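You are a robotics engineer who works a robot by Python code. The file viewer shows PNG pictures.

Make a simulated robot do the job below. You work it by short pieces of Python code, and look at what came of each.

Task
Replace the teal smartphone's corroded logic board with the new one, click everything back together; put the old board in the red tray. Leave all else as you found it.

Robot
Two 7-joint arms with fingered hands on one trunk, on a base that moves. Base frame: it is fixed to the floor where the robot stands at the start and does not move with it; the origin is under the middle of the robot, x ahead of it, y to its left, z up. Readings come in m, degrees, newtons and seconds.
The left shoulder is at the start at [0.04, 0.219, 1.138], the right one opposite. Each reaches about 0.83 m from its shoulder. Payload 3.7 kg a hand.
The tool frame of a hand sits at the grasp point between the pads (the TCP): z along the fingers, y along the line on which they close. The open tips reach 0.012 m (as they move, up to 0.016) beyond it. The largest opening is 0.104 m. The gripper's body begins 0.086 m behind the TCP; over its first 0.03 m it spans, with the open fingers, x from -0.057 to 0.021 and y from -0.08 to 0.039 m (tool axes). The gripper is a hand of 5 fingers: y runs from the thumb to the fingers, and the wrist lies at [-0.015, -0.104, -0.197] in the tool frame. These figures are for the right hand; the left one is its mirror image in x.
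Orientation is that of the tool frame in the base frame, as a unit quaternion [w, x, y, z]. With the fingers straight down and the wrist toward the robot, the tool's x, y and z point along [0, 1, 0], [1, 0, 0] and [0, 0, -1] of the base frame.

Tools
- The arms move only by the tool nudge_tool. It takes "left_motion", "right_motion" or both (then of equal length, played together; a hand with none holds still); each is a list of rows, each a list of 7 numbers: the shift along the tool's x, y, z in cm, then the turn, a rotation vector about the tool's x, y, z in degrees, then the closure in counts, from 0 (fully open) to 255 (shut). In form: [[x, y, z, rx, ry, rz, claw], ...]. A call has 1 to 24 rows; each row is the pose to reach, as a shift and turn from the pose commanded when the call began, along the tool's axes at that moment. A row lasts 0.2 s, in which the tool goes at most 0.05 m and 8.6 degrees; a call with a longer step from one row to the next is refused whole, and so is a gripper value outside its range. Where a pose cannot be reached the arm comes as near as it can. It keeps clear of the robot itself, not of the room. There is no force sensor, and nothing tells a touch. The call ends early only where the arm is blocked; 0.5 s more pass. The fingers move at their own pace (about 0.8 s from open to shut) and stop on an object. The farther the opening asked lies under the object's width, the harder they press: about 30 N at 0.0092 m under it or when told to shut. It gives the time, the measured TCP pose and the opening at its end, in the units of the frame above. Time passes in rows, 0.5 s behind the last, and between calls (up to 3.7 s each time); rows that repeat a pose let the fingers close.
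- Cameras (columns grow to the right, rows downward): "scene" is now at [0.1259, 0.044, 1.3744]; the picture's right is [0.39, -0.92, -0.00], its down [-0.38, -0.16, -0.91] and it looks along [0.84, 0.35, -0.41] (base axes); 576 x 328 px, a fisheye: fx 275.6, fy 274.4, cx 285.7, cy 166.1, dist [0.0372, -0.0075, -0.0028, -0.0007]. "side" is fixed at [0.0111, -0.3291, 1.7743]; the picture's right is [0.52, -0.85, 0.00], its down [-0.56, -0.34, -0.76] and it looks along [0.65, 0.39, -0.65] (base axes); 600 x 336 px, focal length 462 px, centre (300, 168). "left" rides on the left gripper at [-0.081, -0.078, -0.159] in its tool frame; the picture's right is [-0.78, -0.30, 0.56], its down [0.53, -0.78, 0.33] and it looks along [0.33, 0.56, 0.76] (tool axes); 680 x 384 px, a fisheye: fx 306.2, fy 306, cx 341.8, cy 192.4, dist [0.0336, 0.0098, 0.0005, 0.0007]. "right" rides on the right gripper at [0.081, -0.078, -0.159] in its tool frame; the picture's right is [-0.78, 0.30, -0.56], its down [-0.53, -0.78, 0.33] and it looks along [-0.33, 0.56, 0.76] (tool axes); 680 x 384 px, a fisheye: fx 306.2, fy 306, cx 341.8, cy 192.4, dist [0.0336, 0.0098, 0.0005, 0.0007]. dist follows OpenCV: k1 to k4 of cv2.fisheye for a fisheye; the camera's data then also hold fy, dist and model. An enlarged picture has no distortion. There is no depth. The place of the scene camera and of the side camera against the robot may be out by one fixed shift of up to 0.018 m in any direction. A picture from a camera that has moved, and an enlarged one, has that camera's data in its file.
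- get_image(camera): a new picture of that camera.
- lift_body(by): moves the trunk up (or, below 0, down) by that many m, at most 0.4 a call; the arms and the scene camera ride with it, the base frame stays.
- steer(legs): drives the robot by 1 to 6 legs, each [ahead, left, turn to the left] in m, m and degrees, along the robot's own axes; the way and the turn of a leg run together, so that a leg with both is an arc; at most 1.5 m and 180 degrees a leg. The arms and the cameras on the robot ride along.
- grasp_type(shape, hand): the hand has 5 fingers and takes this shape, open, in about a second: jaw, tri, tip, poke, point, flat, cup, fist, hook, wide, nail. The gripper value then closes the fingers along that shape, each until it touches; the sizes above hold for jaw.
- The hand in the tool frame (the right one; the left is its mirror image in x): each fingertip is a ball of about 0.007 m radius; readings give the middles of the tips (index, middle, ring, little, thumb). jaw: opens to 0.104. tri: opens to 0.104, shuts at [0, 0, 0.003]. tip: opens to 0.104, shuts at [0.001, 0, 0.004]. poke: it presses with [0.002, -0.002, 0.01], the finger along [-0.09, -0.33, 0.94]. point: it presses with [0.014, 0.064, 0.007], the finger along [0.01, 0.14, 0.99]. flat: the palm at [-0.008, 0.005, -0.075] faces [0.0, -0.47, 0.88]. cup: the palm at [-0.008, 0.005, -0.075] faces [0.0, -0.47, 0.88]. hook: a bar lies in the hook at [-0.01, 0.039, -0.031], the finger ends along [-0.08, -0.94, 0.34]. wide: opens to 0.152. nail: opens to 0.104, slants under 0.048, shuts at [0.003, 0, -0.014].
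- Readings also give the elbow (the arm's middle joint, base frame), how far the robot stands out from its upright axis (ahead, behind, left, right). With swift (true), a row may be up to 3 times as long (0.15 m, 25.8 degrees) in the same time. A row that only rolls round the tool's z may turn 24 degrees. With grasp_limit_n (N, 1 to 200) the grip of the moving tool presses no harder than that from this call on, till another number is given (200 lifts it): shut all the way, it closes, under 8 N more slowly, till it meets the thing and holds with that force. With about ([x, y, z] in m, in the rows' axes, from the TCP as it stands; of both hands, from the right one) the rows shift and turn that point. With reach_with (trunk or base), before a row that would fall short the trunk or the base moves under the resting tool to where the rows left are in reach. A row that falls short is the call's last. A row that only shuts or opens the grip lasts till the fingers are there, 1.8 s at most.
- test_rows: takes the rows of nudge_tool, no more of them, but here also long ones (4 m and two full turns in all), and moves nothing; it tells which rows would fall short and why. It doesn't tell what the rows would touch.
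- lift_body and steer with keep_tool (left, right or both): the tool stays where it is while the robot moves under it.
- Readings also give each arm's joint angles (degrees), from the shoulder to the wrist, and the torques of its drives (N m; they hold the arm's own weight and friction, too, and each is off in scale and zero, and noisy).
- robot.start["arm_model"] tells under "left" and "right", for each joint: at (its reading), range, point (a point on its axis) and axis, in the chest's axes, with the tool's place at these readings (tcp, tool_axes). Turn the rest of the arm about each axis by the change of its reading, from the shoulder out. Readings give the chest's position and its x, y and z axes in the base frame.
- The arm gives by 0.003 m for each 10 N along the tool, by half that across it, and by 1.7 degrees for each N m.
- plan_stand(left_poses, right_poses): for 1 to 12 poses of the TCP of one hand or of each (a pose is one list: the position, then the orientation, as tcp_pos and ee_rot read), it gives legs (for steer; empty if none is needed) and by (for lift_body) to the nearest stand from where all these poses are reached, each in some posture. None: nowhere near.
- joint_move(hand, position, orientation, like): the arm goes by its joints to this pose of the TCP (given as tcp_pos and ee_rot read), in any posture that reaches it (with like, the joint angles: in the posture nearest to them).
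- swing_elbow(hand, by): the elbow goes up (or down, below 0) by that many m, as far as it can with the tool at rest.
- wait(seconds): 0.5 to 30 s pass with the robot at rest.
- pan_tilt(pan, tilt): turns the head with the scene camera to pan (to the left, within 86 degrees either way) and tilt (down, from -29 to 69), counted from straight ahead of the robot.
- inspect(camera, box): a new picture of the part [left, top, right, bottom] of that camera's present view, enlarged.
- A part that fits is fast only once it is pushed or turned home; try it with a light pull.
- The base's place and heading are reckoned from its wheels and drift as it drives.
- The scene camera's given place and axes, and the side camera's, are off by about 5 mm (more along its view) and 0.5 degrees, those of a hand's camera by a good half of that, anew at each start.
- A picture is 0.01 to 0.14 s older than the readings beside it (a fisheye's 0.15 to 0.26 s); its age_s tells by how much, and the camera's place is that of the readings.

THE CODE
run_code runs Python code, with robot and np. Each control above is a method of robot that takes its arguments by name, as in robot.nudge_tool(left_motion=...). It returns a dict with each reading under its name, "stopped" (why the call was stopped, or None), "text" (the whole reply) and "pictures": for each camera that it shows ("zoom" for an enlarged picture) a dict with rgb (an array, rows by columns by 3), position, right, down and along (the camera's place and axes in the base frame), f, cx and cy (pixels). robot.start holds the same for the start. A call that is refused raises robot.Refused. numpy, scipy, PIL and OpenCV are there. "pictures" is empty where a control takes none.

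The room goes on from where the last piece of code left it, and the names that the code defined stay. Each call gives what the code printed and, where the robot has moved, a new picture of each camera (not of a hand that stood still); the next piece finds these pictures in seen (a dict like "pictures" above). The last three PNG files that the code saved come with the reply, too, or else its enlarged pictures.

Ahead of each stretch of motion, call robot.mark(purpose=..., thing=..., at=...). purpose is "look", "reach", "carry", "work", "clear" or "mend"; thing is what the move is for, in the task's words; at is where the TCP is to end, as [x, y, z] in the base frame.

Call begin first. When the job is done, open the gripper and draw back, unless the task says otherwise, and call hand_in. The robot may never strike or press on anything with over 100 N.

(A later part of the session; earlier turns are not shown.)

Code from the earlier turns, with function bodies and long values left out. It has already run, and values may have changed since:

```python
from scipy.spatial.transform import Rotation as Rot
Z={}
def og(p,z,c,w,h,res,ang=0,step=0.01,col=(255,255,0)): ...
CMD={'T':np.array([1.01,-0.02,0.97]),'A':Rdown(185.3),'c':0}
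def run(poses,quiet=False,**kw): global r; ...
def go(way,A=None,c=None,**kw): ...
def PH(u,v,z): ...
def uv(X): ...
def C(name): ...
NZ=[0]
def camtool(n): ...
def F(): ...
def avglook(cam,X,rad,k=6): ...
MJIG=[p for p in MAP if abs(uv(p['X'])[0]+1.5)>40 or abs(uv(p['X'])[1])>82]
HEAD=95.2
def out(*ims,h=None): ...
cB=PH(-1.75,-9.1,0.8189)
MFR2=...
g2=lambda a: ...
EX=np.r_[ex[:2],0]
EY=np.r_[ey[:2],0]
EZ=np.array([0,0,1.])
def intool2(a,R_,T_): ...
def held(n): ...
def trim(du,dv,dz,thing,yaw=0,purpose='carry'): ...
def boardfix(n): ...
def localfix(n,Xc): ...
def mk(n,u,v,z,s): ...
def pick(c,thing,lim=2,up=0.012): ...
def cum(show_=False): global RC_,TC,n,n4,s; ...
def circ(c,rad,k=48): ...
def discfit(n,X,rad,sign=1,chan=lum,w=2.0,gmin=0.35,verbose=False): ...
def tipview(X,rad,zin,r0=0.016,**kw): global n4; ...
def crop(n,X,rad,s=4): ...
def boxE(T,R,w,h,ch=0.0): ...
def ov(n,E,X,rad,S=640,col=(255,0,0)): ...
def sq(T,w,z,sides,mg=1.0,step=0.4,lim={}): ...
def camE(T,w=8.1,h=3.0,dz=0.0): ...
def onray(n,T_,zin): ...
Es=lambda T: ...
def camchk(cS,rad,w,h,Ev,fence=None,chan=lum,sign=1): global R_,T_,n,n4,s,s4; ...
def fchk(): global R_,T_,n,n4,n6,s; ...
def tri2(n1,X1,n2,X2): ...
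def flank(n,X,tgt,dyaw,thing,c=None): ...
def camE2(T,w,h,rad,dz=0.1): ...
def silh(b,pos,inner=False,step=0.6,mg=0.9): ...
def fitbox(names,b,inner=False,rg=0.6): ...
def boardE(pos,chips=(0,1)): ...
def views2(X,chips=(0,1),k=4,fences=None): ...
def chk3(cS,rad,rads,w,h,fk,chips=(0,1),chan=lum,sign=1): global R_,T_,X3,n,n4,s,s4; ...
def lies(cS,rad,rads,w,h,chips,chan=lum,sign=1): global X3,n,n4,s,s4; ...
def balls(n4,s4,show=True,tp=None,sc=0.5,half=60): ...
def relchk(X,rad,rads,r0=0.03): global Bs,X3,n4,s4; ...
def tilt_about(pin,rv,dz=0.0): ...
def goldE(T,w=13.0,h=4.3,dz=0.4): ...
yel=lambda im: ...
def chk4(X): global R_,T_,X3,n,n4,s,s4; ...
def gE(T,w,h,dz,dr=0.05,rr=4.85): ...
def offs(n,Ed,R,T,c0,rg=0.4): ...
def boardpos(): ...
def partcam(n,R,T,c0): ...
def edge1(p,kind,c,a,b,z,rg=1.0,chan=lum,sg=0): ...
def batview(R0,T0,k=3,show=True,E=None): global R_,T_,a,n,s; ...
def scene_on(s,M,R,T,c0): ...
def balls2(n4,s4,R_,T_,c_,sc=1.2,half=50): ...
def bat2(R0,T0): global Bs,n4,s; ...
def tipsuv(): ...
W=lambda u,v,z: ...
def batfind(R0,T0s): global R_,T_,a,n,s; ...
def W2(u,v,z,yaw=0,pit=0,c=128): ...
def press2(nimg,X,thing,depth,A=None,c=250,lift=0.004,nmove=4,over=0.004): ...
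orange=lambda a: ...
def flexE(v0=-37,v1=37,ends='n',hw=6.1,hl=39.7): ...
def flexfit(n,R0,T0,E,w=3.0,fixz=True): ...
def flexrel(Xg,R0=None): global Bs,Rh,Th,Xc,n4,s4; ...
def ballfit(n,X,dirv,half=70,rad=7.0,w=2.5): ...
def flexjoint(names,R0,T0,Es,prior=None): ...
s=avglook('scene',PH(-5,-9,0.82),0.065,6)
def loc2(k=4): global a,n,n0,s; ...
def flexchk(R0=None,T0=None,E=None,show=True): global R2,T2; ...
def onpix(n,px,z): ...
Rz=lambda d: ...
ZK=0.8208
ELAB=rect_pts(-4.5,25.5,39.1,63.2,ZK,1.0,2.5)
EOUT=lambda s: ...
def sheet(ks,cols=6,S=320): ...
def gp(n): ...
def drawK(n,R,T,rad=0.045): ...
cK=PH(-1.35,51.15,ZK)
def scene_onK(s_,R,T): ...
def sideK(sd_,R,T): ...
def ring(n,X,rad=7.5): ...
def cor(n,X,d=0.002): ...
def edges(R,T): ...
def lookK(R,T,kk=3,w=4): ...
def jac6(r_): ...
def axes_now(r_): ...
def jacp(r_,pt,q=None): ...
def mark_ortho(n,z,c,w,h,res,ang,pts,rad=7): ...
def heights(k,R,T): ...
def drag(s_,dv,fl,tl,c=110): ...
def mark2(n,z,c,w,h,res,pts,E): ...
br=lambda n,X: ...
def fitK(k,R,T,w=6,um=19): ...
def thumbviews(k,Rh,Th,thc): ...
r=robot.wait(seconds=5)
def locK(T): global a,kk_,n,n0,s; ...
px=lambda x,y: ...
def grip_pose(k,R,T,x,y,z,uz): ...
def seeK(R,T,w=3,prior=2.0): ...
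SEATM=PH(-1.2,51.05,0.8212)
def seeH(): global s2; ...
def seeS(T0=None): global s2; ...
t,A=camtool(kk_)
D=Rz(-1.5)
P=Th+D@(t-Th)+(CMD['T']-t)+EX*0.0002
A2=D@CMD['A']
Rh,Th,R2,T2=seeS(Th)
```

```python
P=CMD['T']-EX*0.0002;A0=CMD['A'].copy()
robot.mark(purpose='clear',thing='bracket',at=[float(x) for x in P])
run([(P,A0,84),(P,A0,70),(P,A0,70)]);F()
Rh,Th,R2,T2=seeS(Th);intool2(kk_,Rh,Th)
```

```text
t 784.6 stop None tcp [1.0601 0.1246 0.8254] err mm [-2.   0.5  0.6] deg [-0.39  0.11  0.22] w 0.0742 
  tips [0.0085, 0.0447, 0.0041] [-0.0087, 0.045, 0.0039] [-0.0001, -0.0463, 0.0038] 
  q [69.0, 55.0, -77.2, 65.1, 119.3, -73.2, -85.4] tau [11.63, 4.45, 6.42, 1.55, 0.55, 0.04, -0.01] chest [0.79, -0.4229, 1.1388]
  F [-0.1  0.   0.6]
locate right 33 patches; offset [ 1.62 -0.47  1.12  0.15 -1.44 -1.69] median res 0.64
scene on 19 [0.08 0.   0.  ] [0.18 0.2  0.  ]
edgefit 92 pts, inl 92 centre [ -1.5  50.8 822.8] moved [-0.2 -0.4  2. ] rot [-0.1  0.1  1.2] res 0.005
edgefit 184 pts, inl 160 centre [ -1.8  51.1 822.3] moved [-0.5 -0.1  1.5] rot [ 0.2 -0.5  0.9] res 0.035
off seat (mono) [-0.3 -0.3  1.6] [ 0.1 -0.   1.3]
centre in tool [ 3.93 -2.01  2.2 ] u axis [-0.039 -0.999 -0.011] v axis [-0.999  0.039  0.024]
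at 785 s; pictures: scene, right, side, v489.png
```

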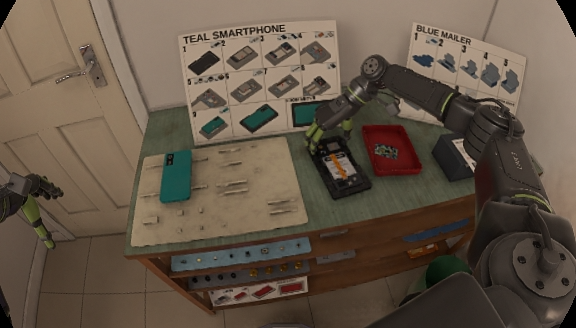

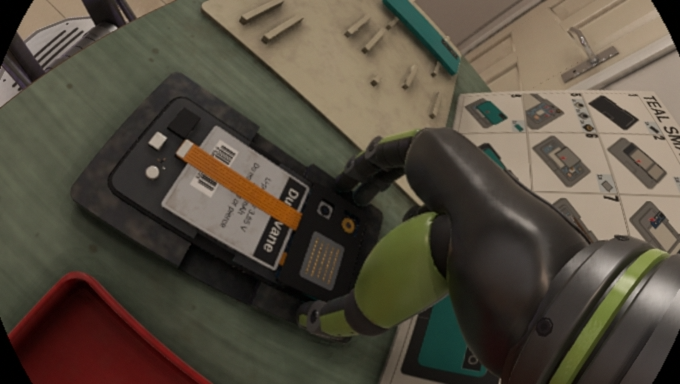

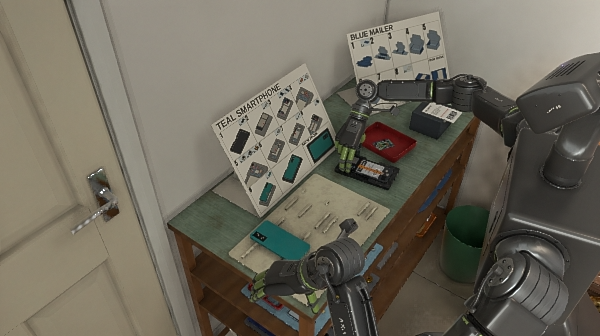

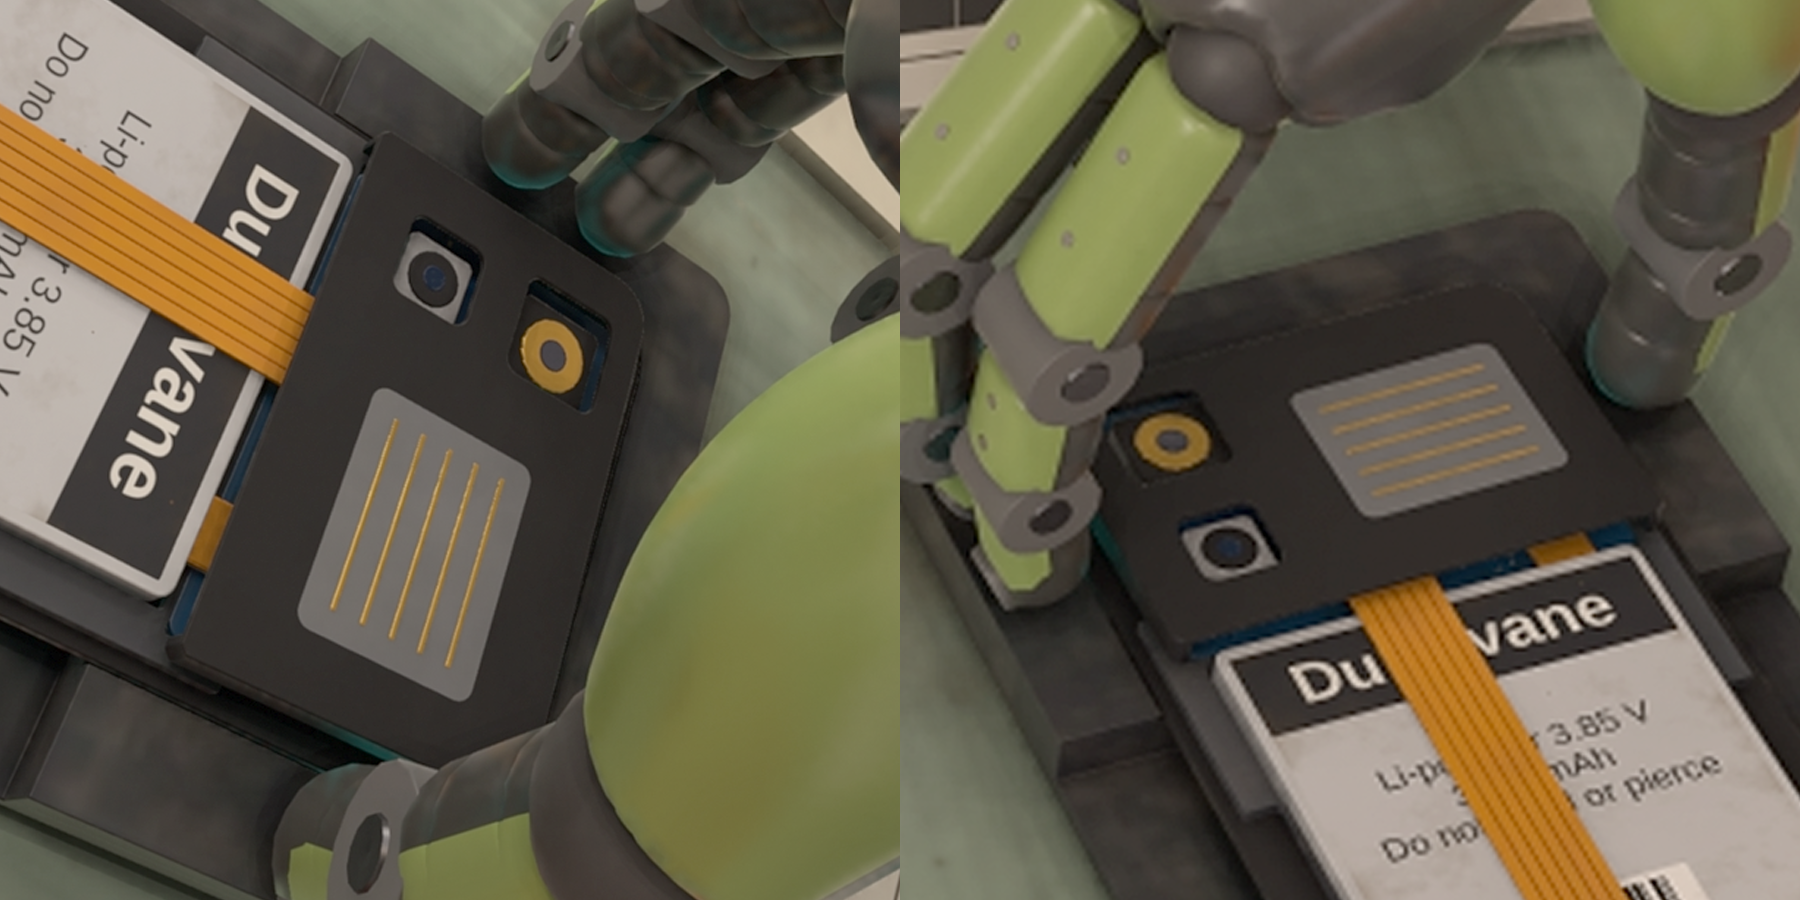

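```python
t,A=camtool(kk_);P0=CMD['T'].copy();A0=CMD['A'].copy()
A2=Rz(0.8)@A0@Rot.from_euler('x',-0.5,degrees=True).as_matrix()
P=P0+(PH(2.5,52,0)-t)*[1,1,0]+EZ*0.0145
robot.mark(purpose='reach',thing='bracket',at=[float(x) for x in P])
run([(P0+EZ*0.004,A0,70),(P0+EZ*0.011,A0,70),(P0+EZ*0.0155+(P-P0)*[0.3,0.3,0],A2,130),(P+EZ*0.0015,A2,200),(P+EZ*0.0005,A2,248),(P,A2,248)],grasp_limit_n=10);F()
print(r['right_fingertips'])
locK(cK);scene_on(s,MJIG+MFR2,np.eye(3),cB,cB);s2=avglook('scene',cK,0.058,6);ixc,mic,thc,_=heights(kk_,Rh,Th)
out(drawK(kk_,Rh,Th,0.055),drawK(s2,Rh,Th,0.055))
```

```text
t 787.4 stop None tcp [1.0673 0.1206 0.8395] err mm [-0.8 -1.1  0.2] deg [-0.21 -0.07 -0.1 ] w 0.0037 
  tips [0.0088, 0.0081, 0.0039] [-0.0085, 0.0072, 0.0037] [-0.0002, -0.0107, 0.003] 
  q [69.7, 56.3, -76.3, 66.0, 119.7, -75.1, -85.3] tau [11.5, 4.59, 6.48, 1.25, 0.57, 0.02, -0.01] chest [0.7901, -0.4229, 1.1388]
  F [-0.  -0.1  0.8]
[[0.0088, 0.0081, 0.0039], [-0.0085, 0.0072, 0.0037], [-0.0249, -0.0066, -0.0562], [-0.0372, -0.008, -0.0624], [-0.0002, -0.0107, 0.003]]
locate right 30 patches; offset [ 2.28  1.2   1.21 -0.82 -1.78 -0.63] median res 0.53
scene on 28 [0.08 0.01 0.  ] [0.17 0.21 0.  ]
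over rail 19.3 19.7 thumb over mat 20.2 true in part [-4.8 42.3 14.9] [-3.4 59.4 15.4] [14.1 50.6 15.7]
at 787 s; pictures: scene, right, side, v490.png
```

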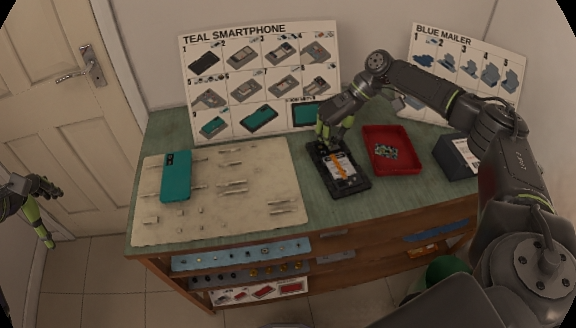

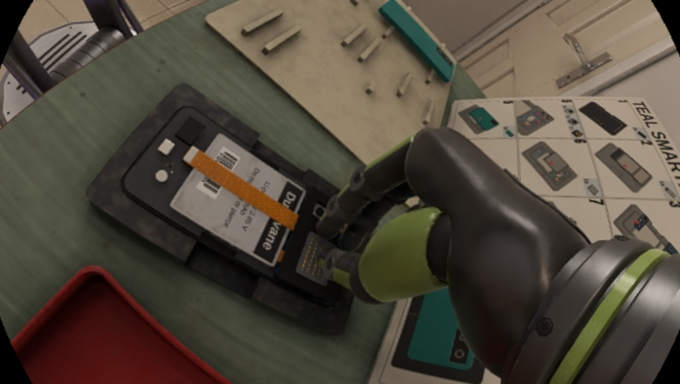

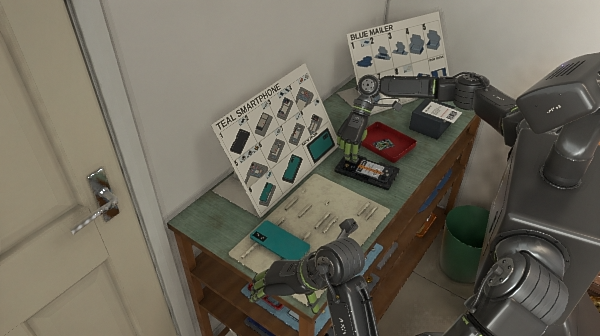

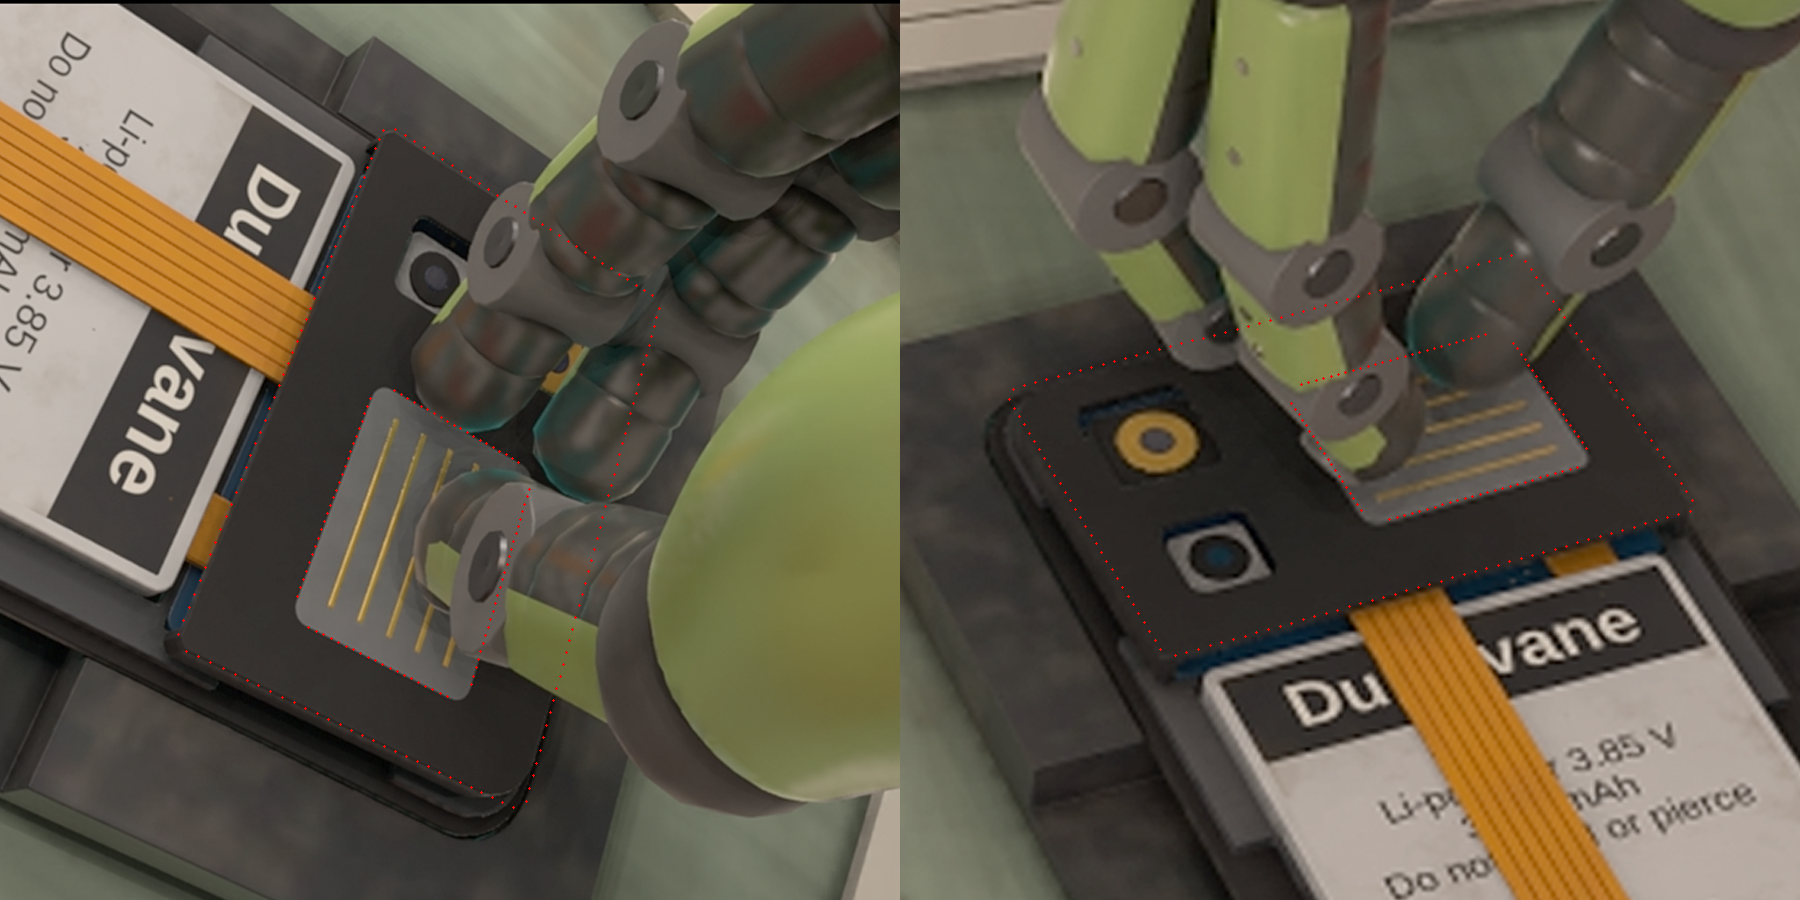

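```python
P0=CMD['T'].copy();A0=CMD['A'].copy();d=(-EX*1.2+EY*0.6)/1000
robot.mark(purpose='work',thing='bracket',at=[float(x) for x in P0+d-EZ*0.0118])
run([(P0+d-EZ*z/1000,A0,248) for z in(2.5,5.5,7.8,9.8,11.3,11.8,11.8)]);F();print(r['right_fingertips'])
EP=[e for e in ELAB if uv(e[0])[1]<45]
def seeP():
    global s2
    locK(cK);scene_on(s,MJIG+MFR2,np.eye(3),cB,cB);s2=avglook('scene',cK,0.058,6)
    out(ov(kk_,[],cK,0.055,900),ov(s2,[],cK,0.055,900))
    out(og(gp('z15'),ZK,PH(0,45,0.82),0.09,0.07,0.0001,HEAD,0.005),og(gp(kk_),ZK,PH(0,45,0.82),0.09,0.07,0.0001,HEAD,0.005))
    for nm in ('z15',kk_,'z11',s2):
        p=C(nm);print(nm,'near edge over flex/tab',edge1(p,'v',28.6,-10,0,ZK,2.0,yel),edge1(p,'v',28.6,17.5,23,ZK,2.0,yel),'label near',edge1(p,'v',39.6,-1,4,ZK,2.0),edge1(p,'v',39.6,17,22,ZK,2.0),'label right',edge1(p,'u',25.5,42,45,ZK,2.0))
seeP()
```

```text
t 788.9 stop None tcp [1.0671 0.1216 0.8319] err mm [ 0.2 -0.6  4.4] deg [-0.05 -0.07 -0.26] w 0.0046 
  tips [0.0097, 0.0096, 0.0042] [-0.0093, 0.0091, 0.004] [-0.0003, -0.009, 0.0038] 
  q [70.9, 55.9, -79.4, 65.2, 121.3, -73.7, -86.5] tau [8.94, 2.33, 3.96, 0.97, 0.03, 0.18, -0.07] chest [0.7896, -0.4241, 1.1353]
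  F [-1.7  0.6 -7. ]
[[0.0097, 0.0096, 0.0042], [-0.0093, 0.0091, 0.004], [-0.0249, -0.0066, -0.0562], [-0.0372, -0.008, -0.0624], [-0.0003, -0.009, 0.0038]]
locate right 30 patches; offset [ 2.74 -0.21  1.51  0.58 -0.13 -1.15] median res 0.63
scene on 29 [ 0.06 -0.01  0.  ] [0.16 0.17 0.  ]
z15 near edge over flex/tab (28.22, -3.52) (27.87, -3.07) label near (39.12, 0.49) (39.05, 0.5) label right (25.64, -0.54)
z4155 near edge over flex/tab (28.13, -2.91) (28.44, -2.49) label near (39.15, 0.39) (39.52, 0.41) label right (25.59, -0.45)
z11 near edge over flex/tab (29.92, -0.16) (29.68, 0.97) label near (41.29, 0.01) (40.98, 0.0) label right (23.86, -0.12)
z4164 near edge over flex/tab (28.28, -1.65) (28.59, -0.98) label near (39.24, 0.19) (39.6, 0.18) label right (25.98, -0.2)
at 789 s; pictures: scene, right, side, v491.png, v492.png
```

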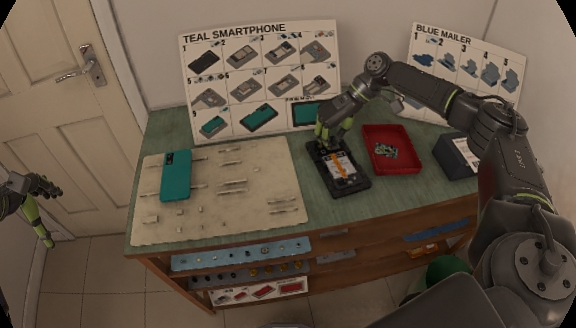

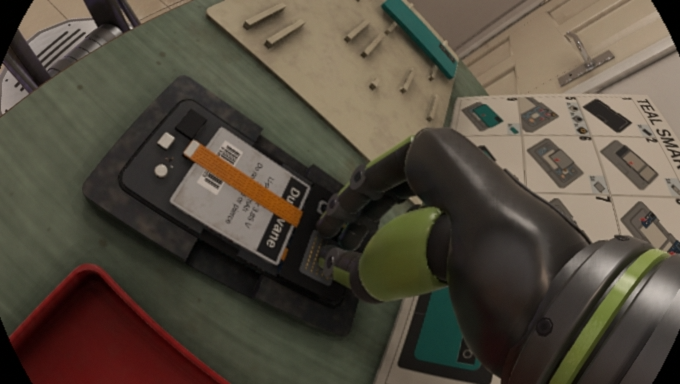

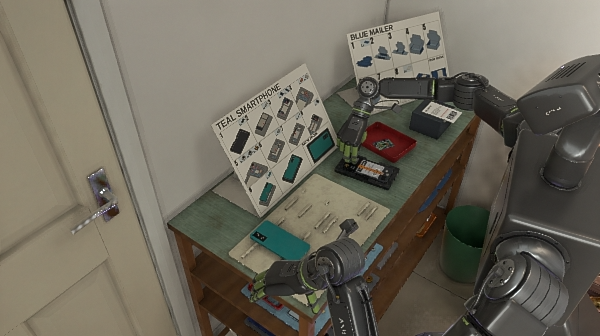

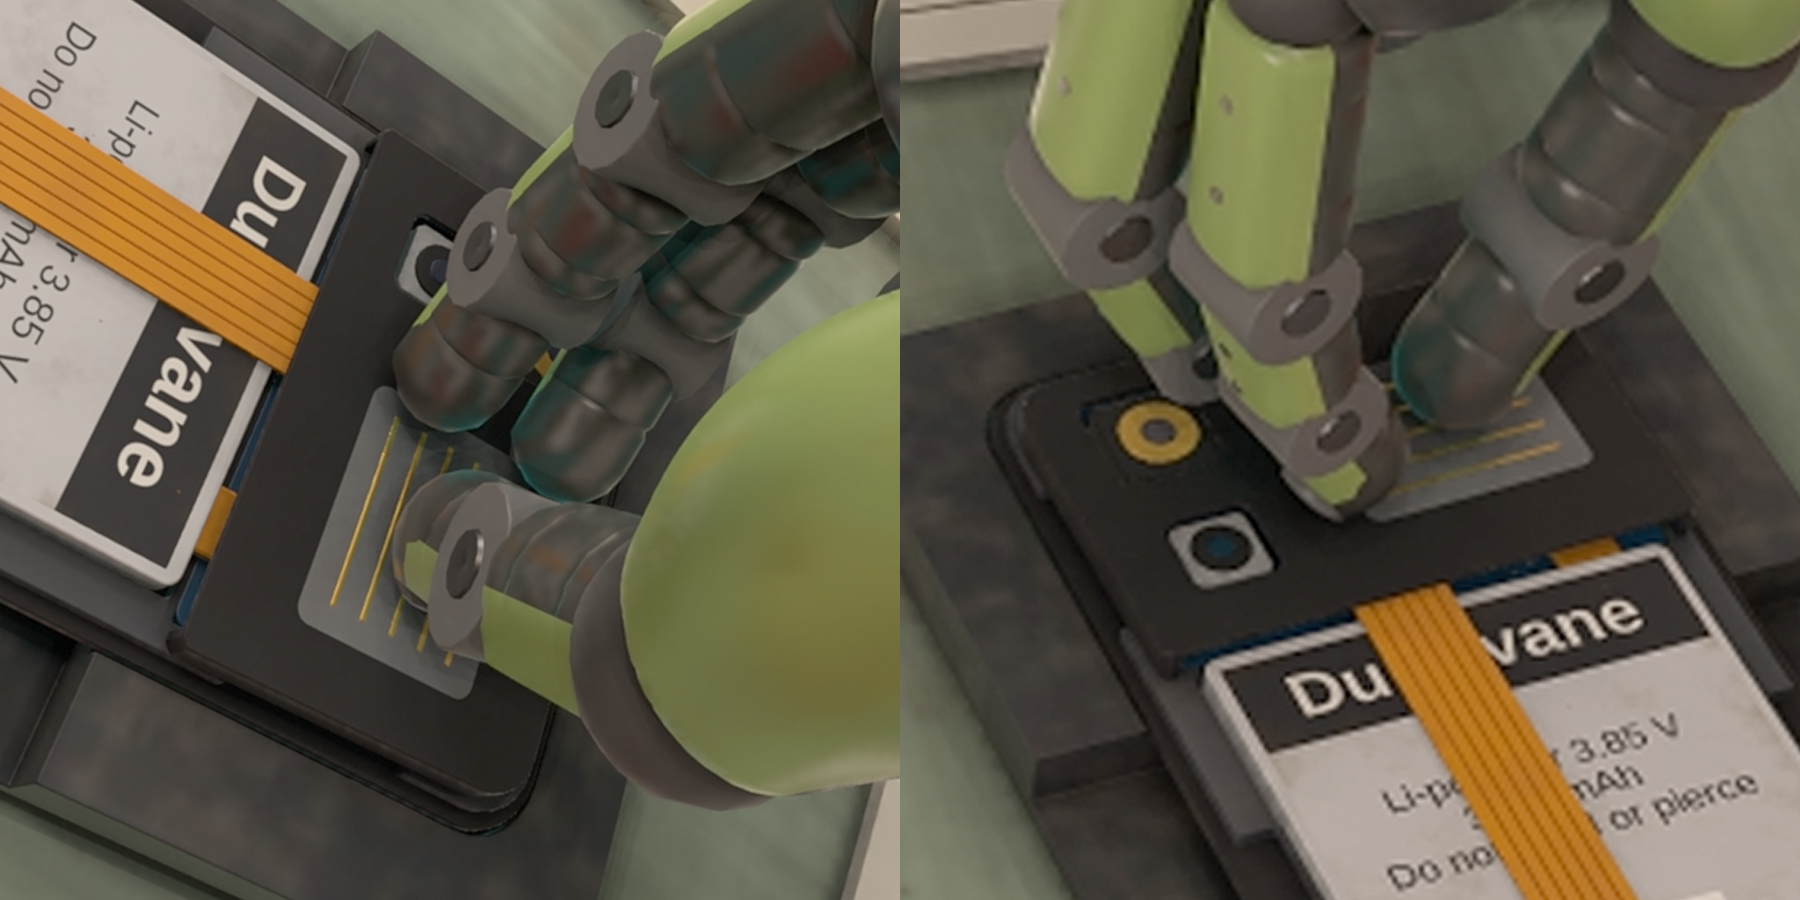

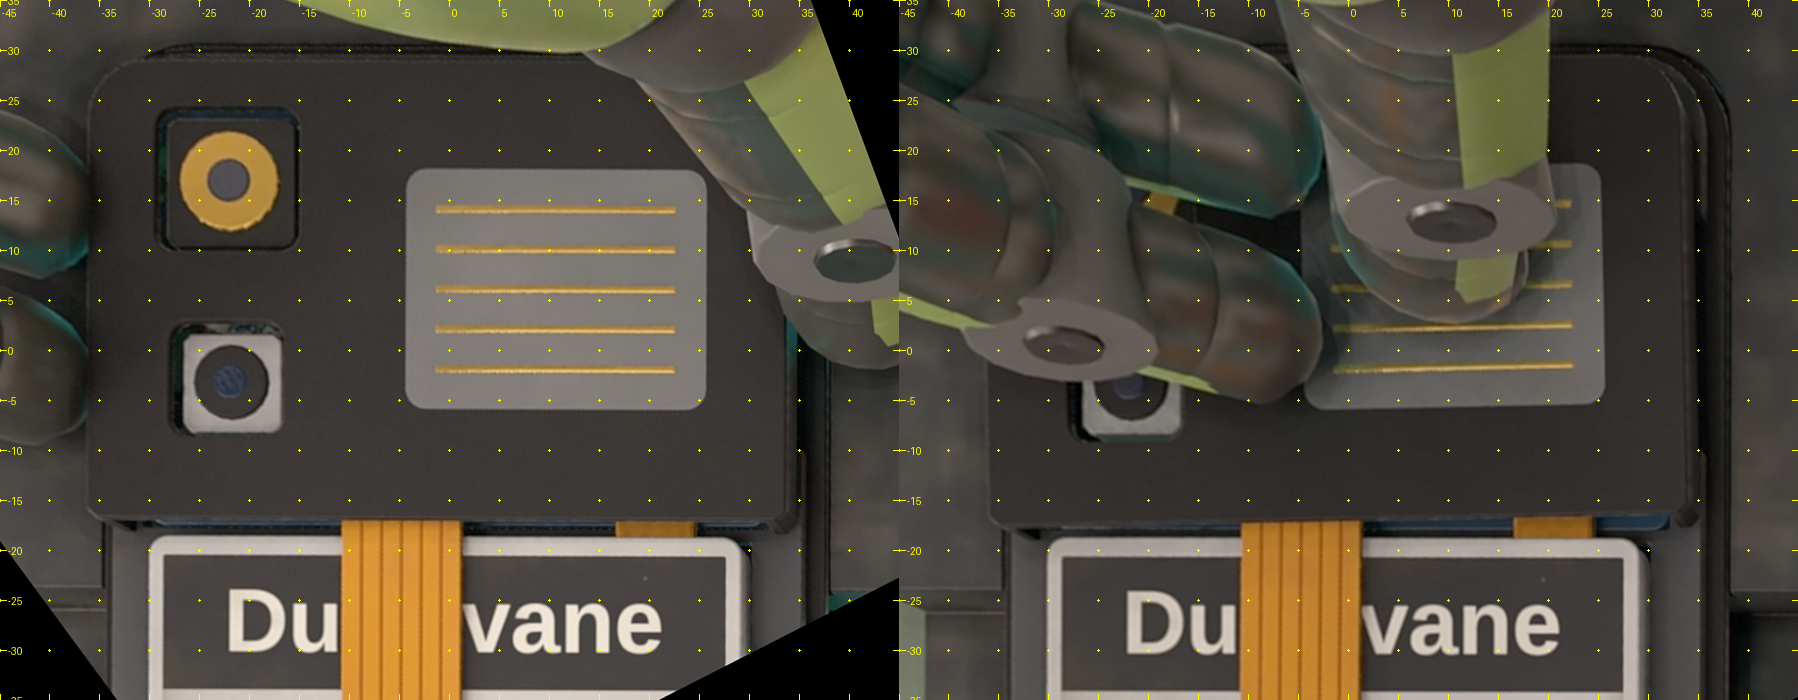

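```python
P0=CMD['T'].copy();A0=CMD['A'].copy()
robot.mark(purpose='work',thing='bracket',at=[float(x) for x in P0-EZ*0.0025])
run([(P0-EZ*z/1000,A0,248) for z in(1.5,2.5,2.5)]);F()
seeP()
```

```text
t 789.7 stop None tcp [1.0675 0.1217 0.8324] err mm [ 0.6 -0.5  7.4] deg [ 0.11 -0.06 -0.18] w 0.0014 
  tips [0.0097, 0.0096, 0.0042] [-0.0093, 0.0091, 0.004] [0.0006, -0.008, 0.0028] 
  q [70.9, 55.9, -79.3, 65.0, 121.2, -73.7, -86.5] tau [6.8, 1.59, 2.45, 1.16, -0.25, 0.45, -0.16] chest [0.7911, -0.4248, 1.136]
  F [ -3.3   1.7 -12.4]
locate right 30 patches; offset [ 2.21 -0.23  1.49 -0.36 -1.49  0.64] median res 0.55
scene on 29 [0.07 0.01 0.  ] [0.17 0.17 0.  ]
z15 near edge over flex/tab (28.22, -3.52) (27.87, -3.07) label near (39.12, 0.49) (39.05, 0.5) label right (25.64, -0.54)
z4176 near edge over flex/tab (28.15, -2.99) (28.45, -2.53) label near (39.16, 0.39) (39.53, 0.41) label right (25.59, -0.44)
z11 near edge over flex/tab (29.92, -0.16) (29.68, 0.97) label near (41.29, 0.01) (40.98, 0.0) label right (23.86, -0.12)
z4185 near edge over flex/tab (28.24, -1.67) (28.52, -0.91) label near (39.2, 0.19) (39.59, 0.17) label right (25.98, -0.2)
at 790 s; pictures: scene, right, side, v493.png, v494.png
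```

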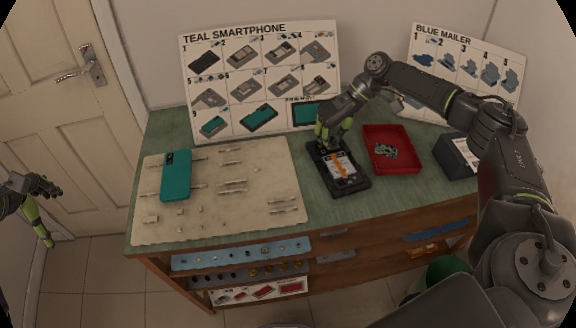

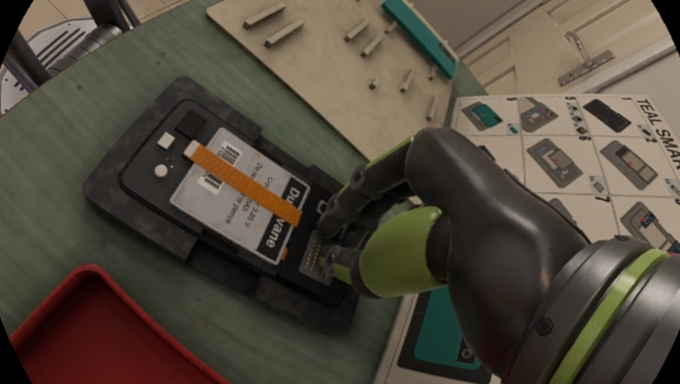

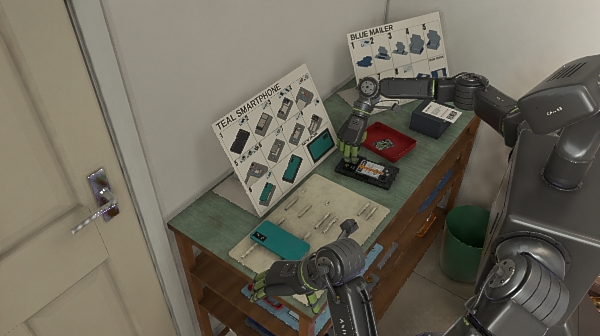

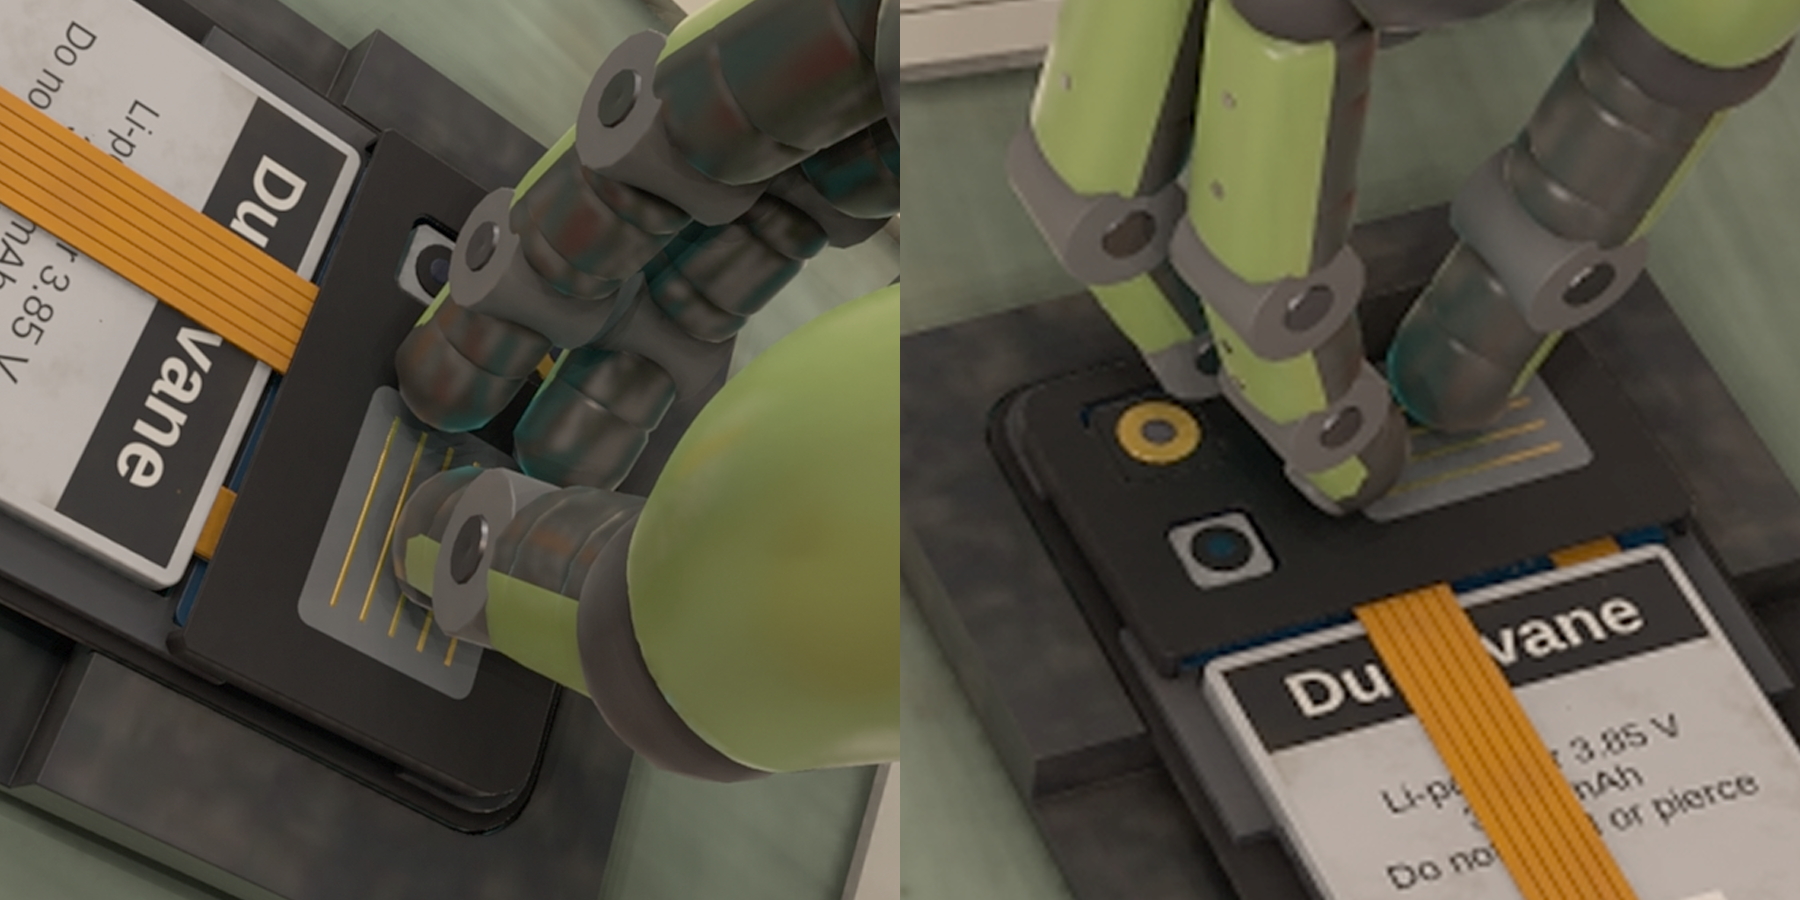

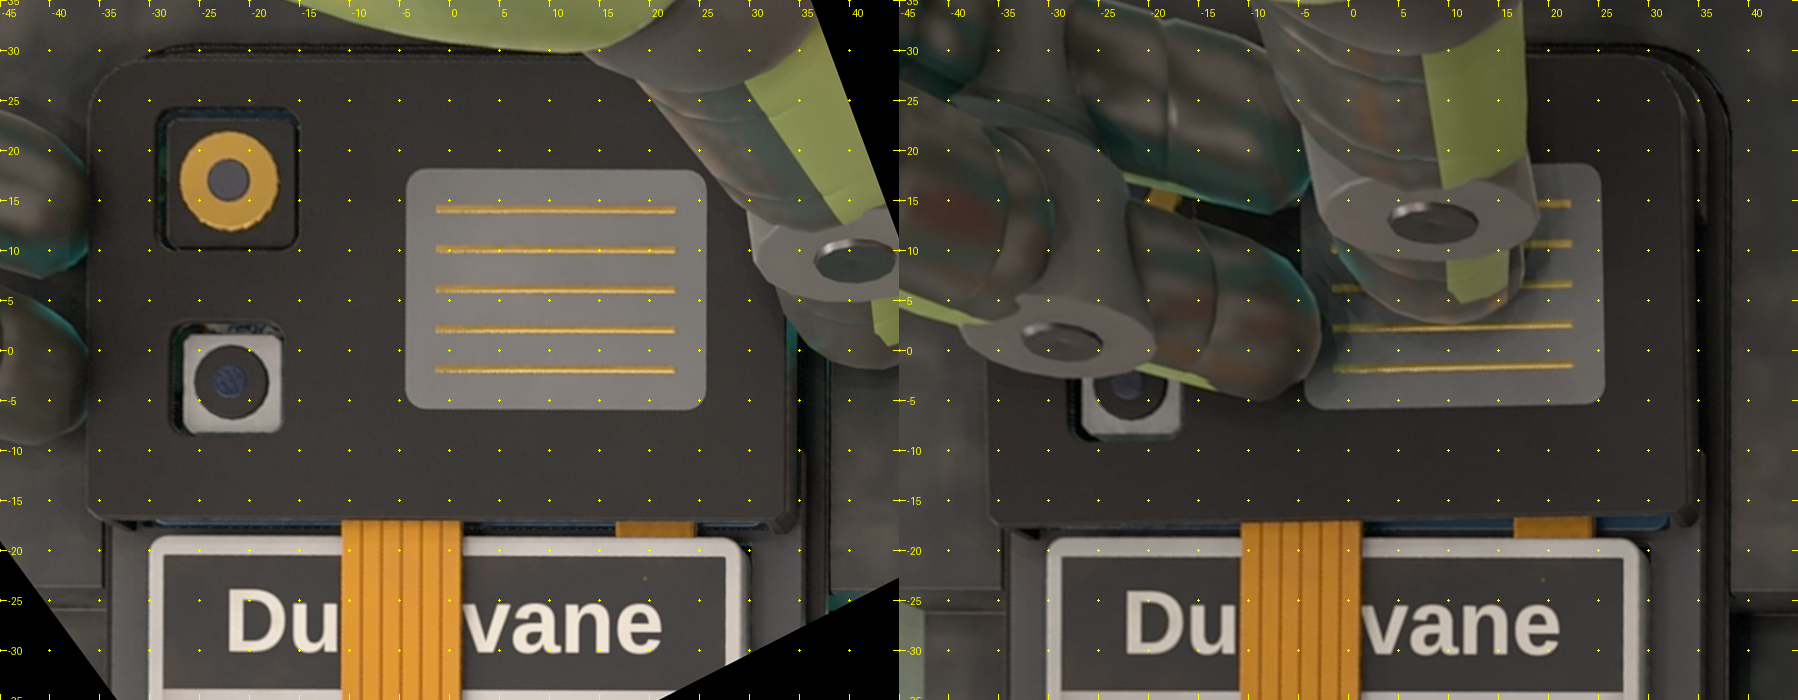

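```python
import inspect as _i
P=CMD['T']+EZ*0.035
robot.mark(purpose='clear',thing='bracket',at=[float(x) for x in P])
go([P],None,32,n=6,cl=(0.45,1.0))
F()
RB,TB,RB2,TB2=seeS(SEATM)
```

```text
t 791.4 stop None tcp [1.0664 0.1219 0.8608] err mm [-0.5 -0.3  0.8] deg [-0.21 -0.07 -0.1 ] w 0.0892 
  tips [0.0089, 0.0512, 0.0034] [-0.0093, 0.0519, 0.0044] [0.0005, -0.0525, 0.0025] 
  q [73.3, 57.2, -78.0, 67.3, 120.6, -76.3, -83.5] tau [11.76, 3.13, 6.56, 0.94, 0.61, -0.05, 0.0] chest [0.7893, -0.4215, 1.1362]
  F [-0.3 -0.3  0.9]
locate right 41 patches; offset [ 2.1  -0.43  2.46 -0.52 -1.17 -2.59] median res 0.53
scene on 29 [0.06 0.02 0.  ] [0.18 0.2  0.  ]
edgefit 92 pts, inl 92 centre [ -1.1  50.9 821.8] moved [ 0.2 -0.3  1. ] rot [-0.2  0.   1.2] res 0.005
edgefit 184 pts, inl 164 centre [ -1.2  51.2 820.9] moved [0.1 0.  0.1] rot [ 0.4 -0.5  1. ] res 0.024
off seat (mono) [ 0.1 -0.2  0.6] [ 0.  -0.1  1.3]
at 791 s; pictures: scene, right, side, v495.png
```

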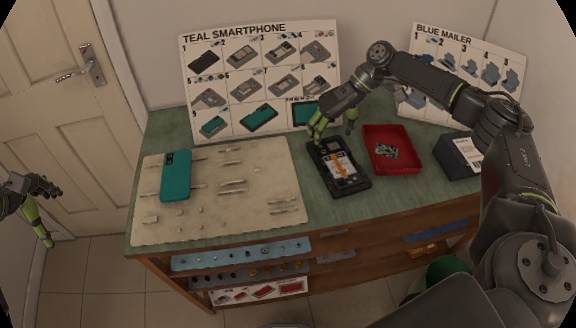

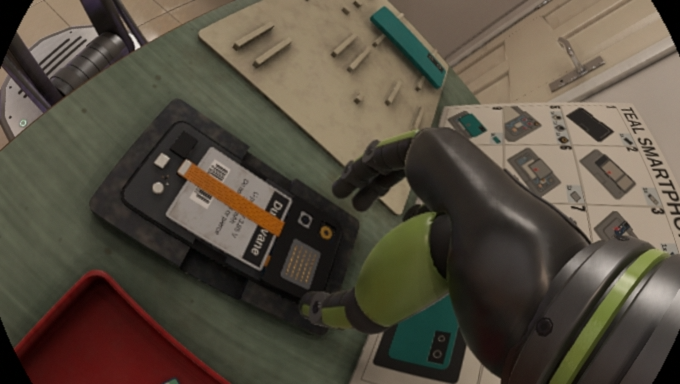

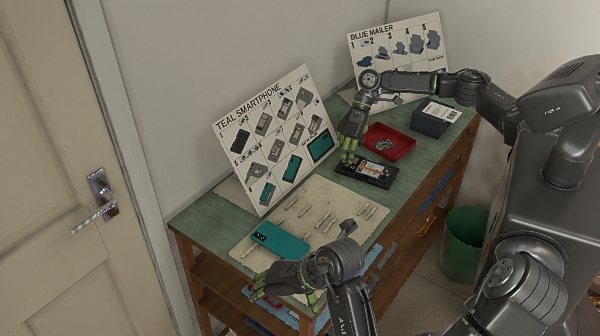

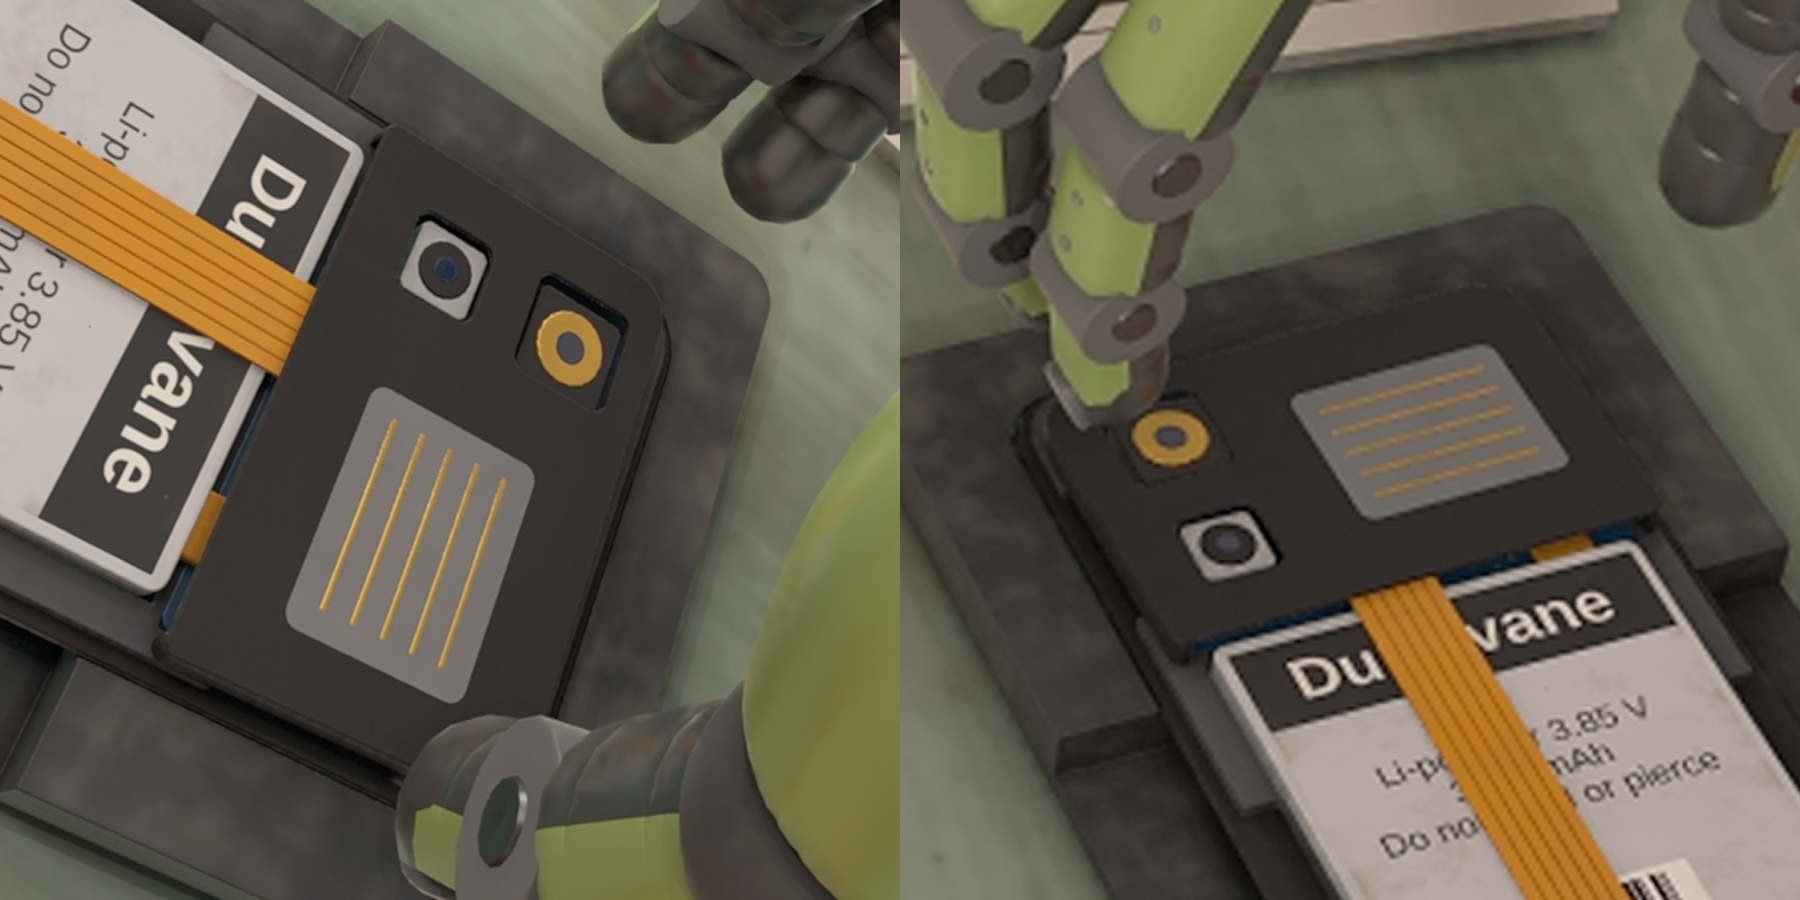

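```python
print(uv(SEATM), uv(cK), NZ, kk_, s2, s)
print(list(Z.keys())[-60:])
```

```text
[ -1.2  51.1 821.2] [ -1.3  51.2 820.8] [4211] z4197 z4206 z4201
['z4050', 'f4053', 'z4054', 'z4059', 'f4065', 'z4066', 'z4067', 'z4069', 'z4071', 'f4074', 'z4075', 'z4080', 'f4086', 'z4087', 'z4088', 'z4090', 'z4092', 'f4095', 'z4096', 'z4101', 'f4107', 'z4108', 'z4109', 'z4111', 'z4113', 'f4116', 'z4117', 'z4122', 'f4128', 'z4129', 'z4130', 'z4132', 'z4134', 'f4137', 'z4138', 'z4143', 'f4149', 'z4150', 'z4151', 'z4153', 'z4155', 'f4158', 'z4159', 'z4164', 'f4170', 'z4171', 'z4172', 'z4174', 'z4176', 'f4179', 'z4180', 'z4185', 'f4191', 'z4192', 'z4193', 'z4195', 'z4197', 'f4200', 'z4201', 'z4206']
at 791 s; pictures: none, as the robot has not moved
```

```python
for nm in ('z11','z4059','z4080','z4101','z4122','z4143','z4164','z4185','z4206'):
    p=C(nm)
    print(nm,'near edge',np.round([edge1(p,'v',28.6,-10,0,ZK,2.0,yel),edge1(p,'v',28.6,17.5,23,ZK,2.0,yel)],2).tolist(),'label near',np.round([edge1(p,'v',39.6,-1,4,ZK,2.0),edge1(p,'v',39.6,17,22,ZK,2.0)],2).tolist(),'right',np.round(edge1(p,'u',25.5,42,45,ZK,2.0),2))
out(*[og(gp(nm),ZK,PH(0,45,0.82),0.09,0.07,0.00015,HEAD,0.005) for nm in ('z11','z4143','z4206')])
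out(og(gp('z15'),ZK,PH(0,45,0.82),0.09,0.07,0.0001,HEAD,0.005),og(gp(kk_),ZK,PH(0,45,0.82),0.09,0.07,0.0001,HEAD,0.005))
```

```text
z11 near edge [[29.92, -0.16], [29.68, 0.97]] label near [[41.29, 0.01], [40.98, 0.0]] right [23.86 -0.12]
z4059 near edge [[29.0, -1.38], [29.16, -0.91]] label near [[40.12, 0.19], [40.24, 0.19]] right [27.25 -0.22]
z4080 near edge [[29.08, -1.38], [29.24, -0.98]] label near [[40.19, 0.19], [40.32, 0.19]] right [27.24 -0.22]
z4101 near edge [[29.4, -1.49], [29.36, -0.93]] label near [[40.4, 0.19], [40.48, 0.19]] right [26.97 -0.22]
z4122 near edge [[29.16, -1.42], [29.56, -0.96]] label near [[40.31, 0.19], [40.65, 0.19]] right [26.26 -0.22]
z4143 near edge [[29.08, -1.45], [29.44, -0.95]] label near [[40.2, 0.18], [40.56, 0.17]] right [26.27 -0.2 ]
z4164 near edge [[28.28, -1.65], [28.59, -0.98]] label near [[39.24, 0.19], [39.6, 0.18]] right [25.98 -0.2 ]
z4185 near edge [[28.24, -1.67], [28.52, -0.91]] label near [[39.2, 0.19], [39.59, 0.17]] right [25.98 -0.2 ]
z4206 near edge [[28.28, -1.71], [28.64, -1.01]] label near [[39.25, 0.19], [39.64, 0.18]] right [26.05 -0.21]
at 791 s; pictures: v496.png, v497.png
```

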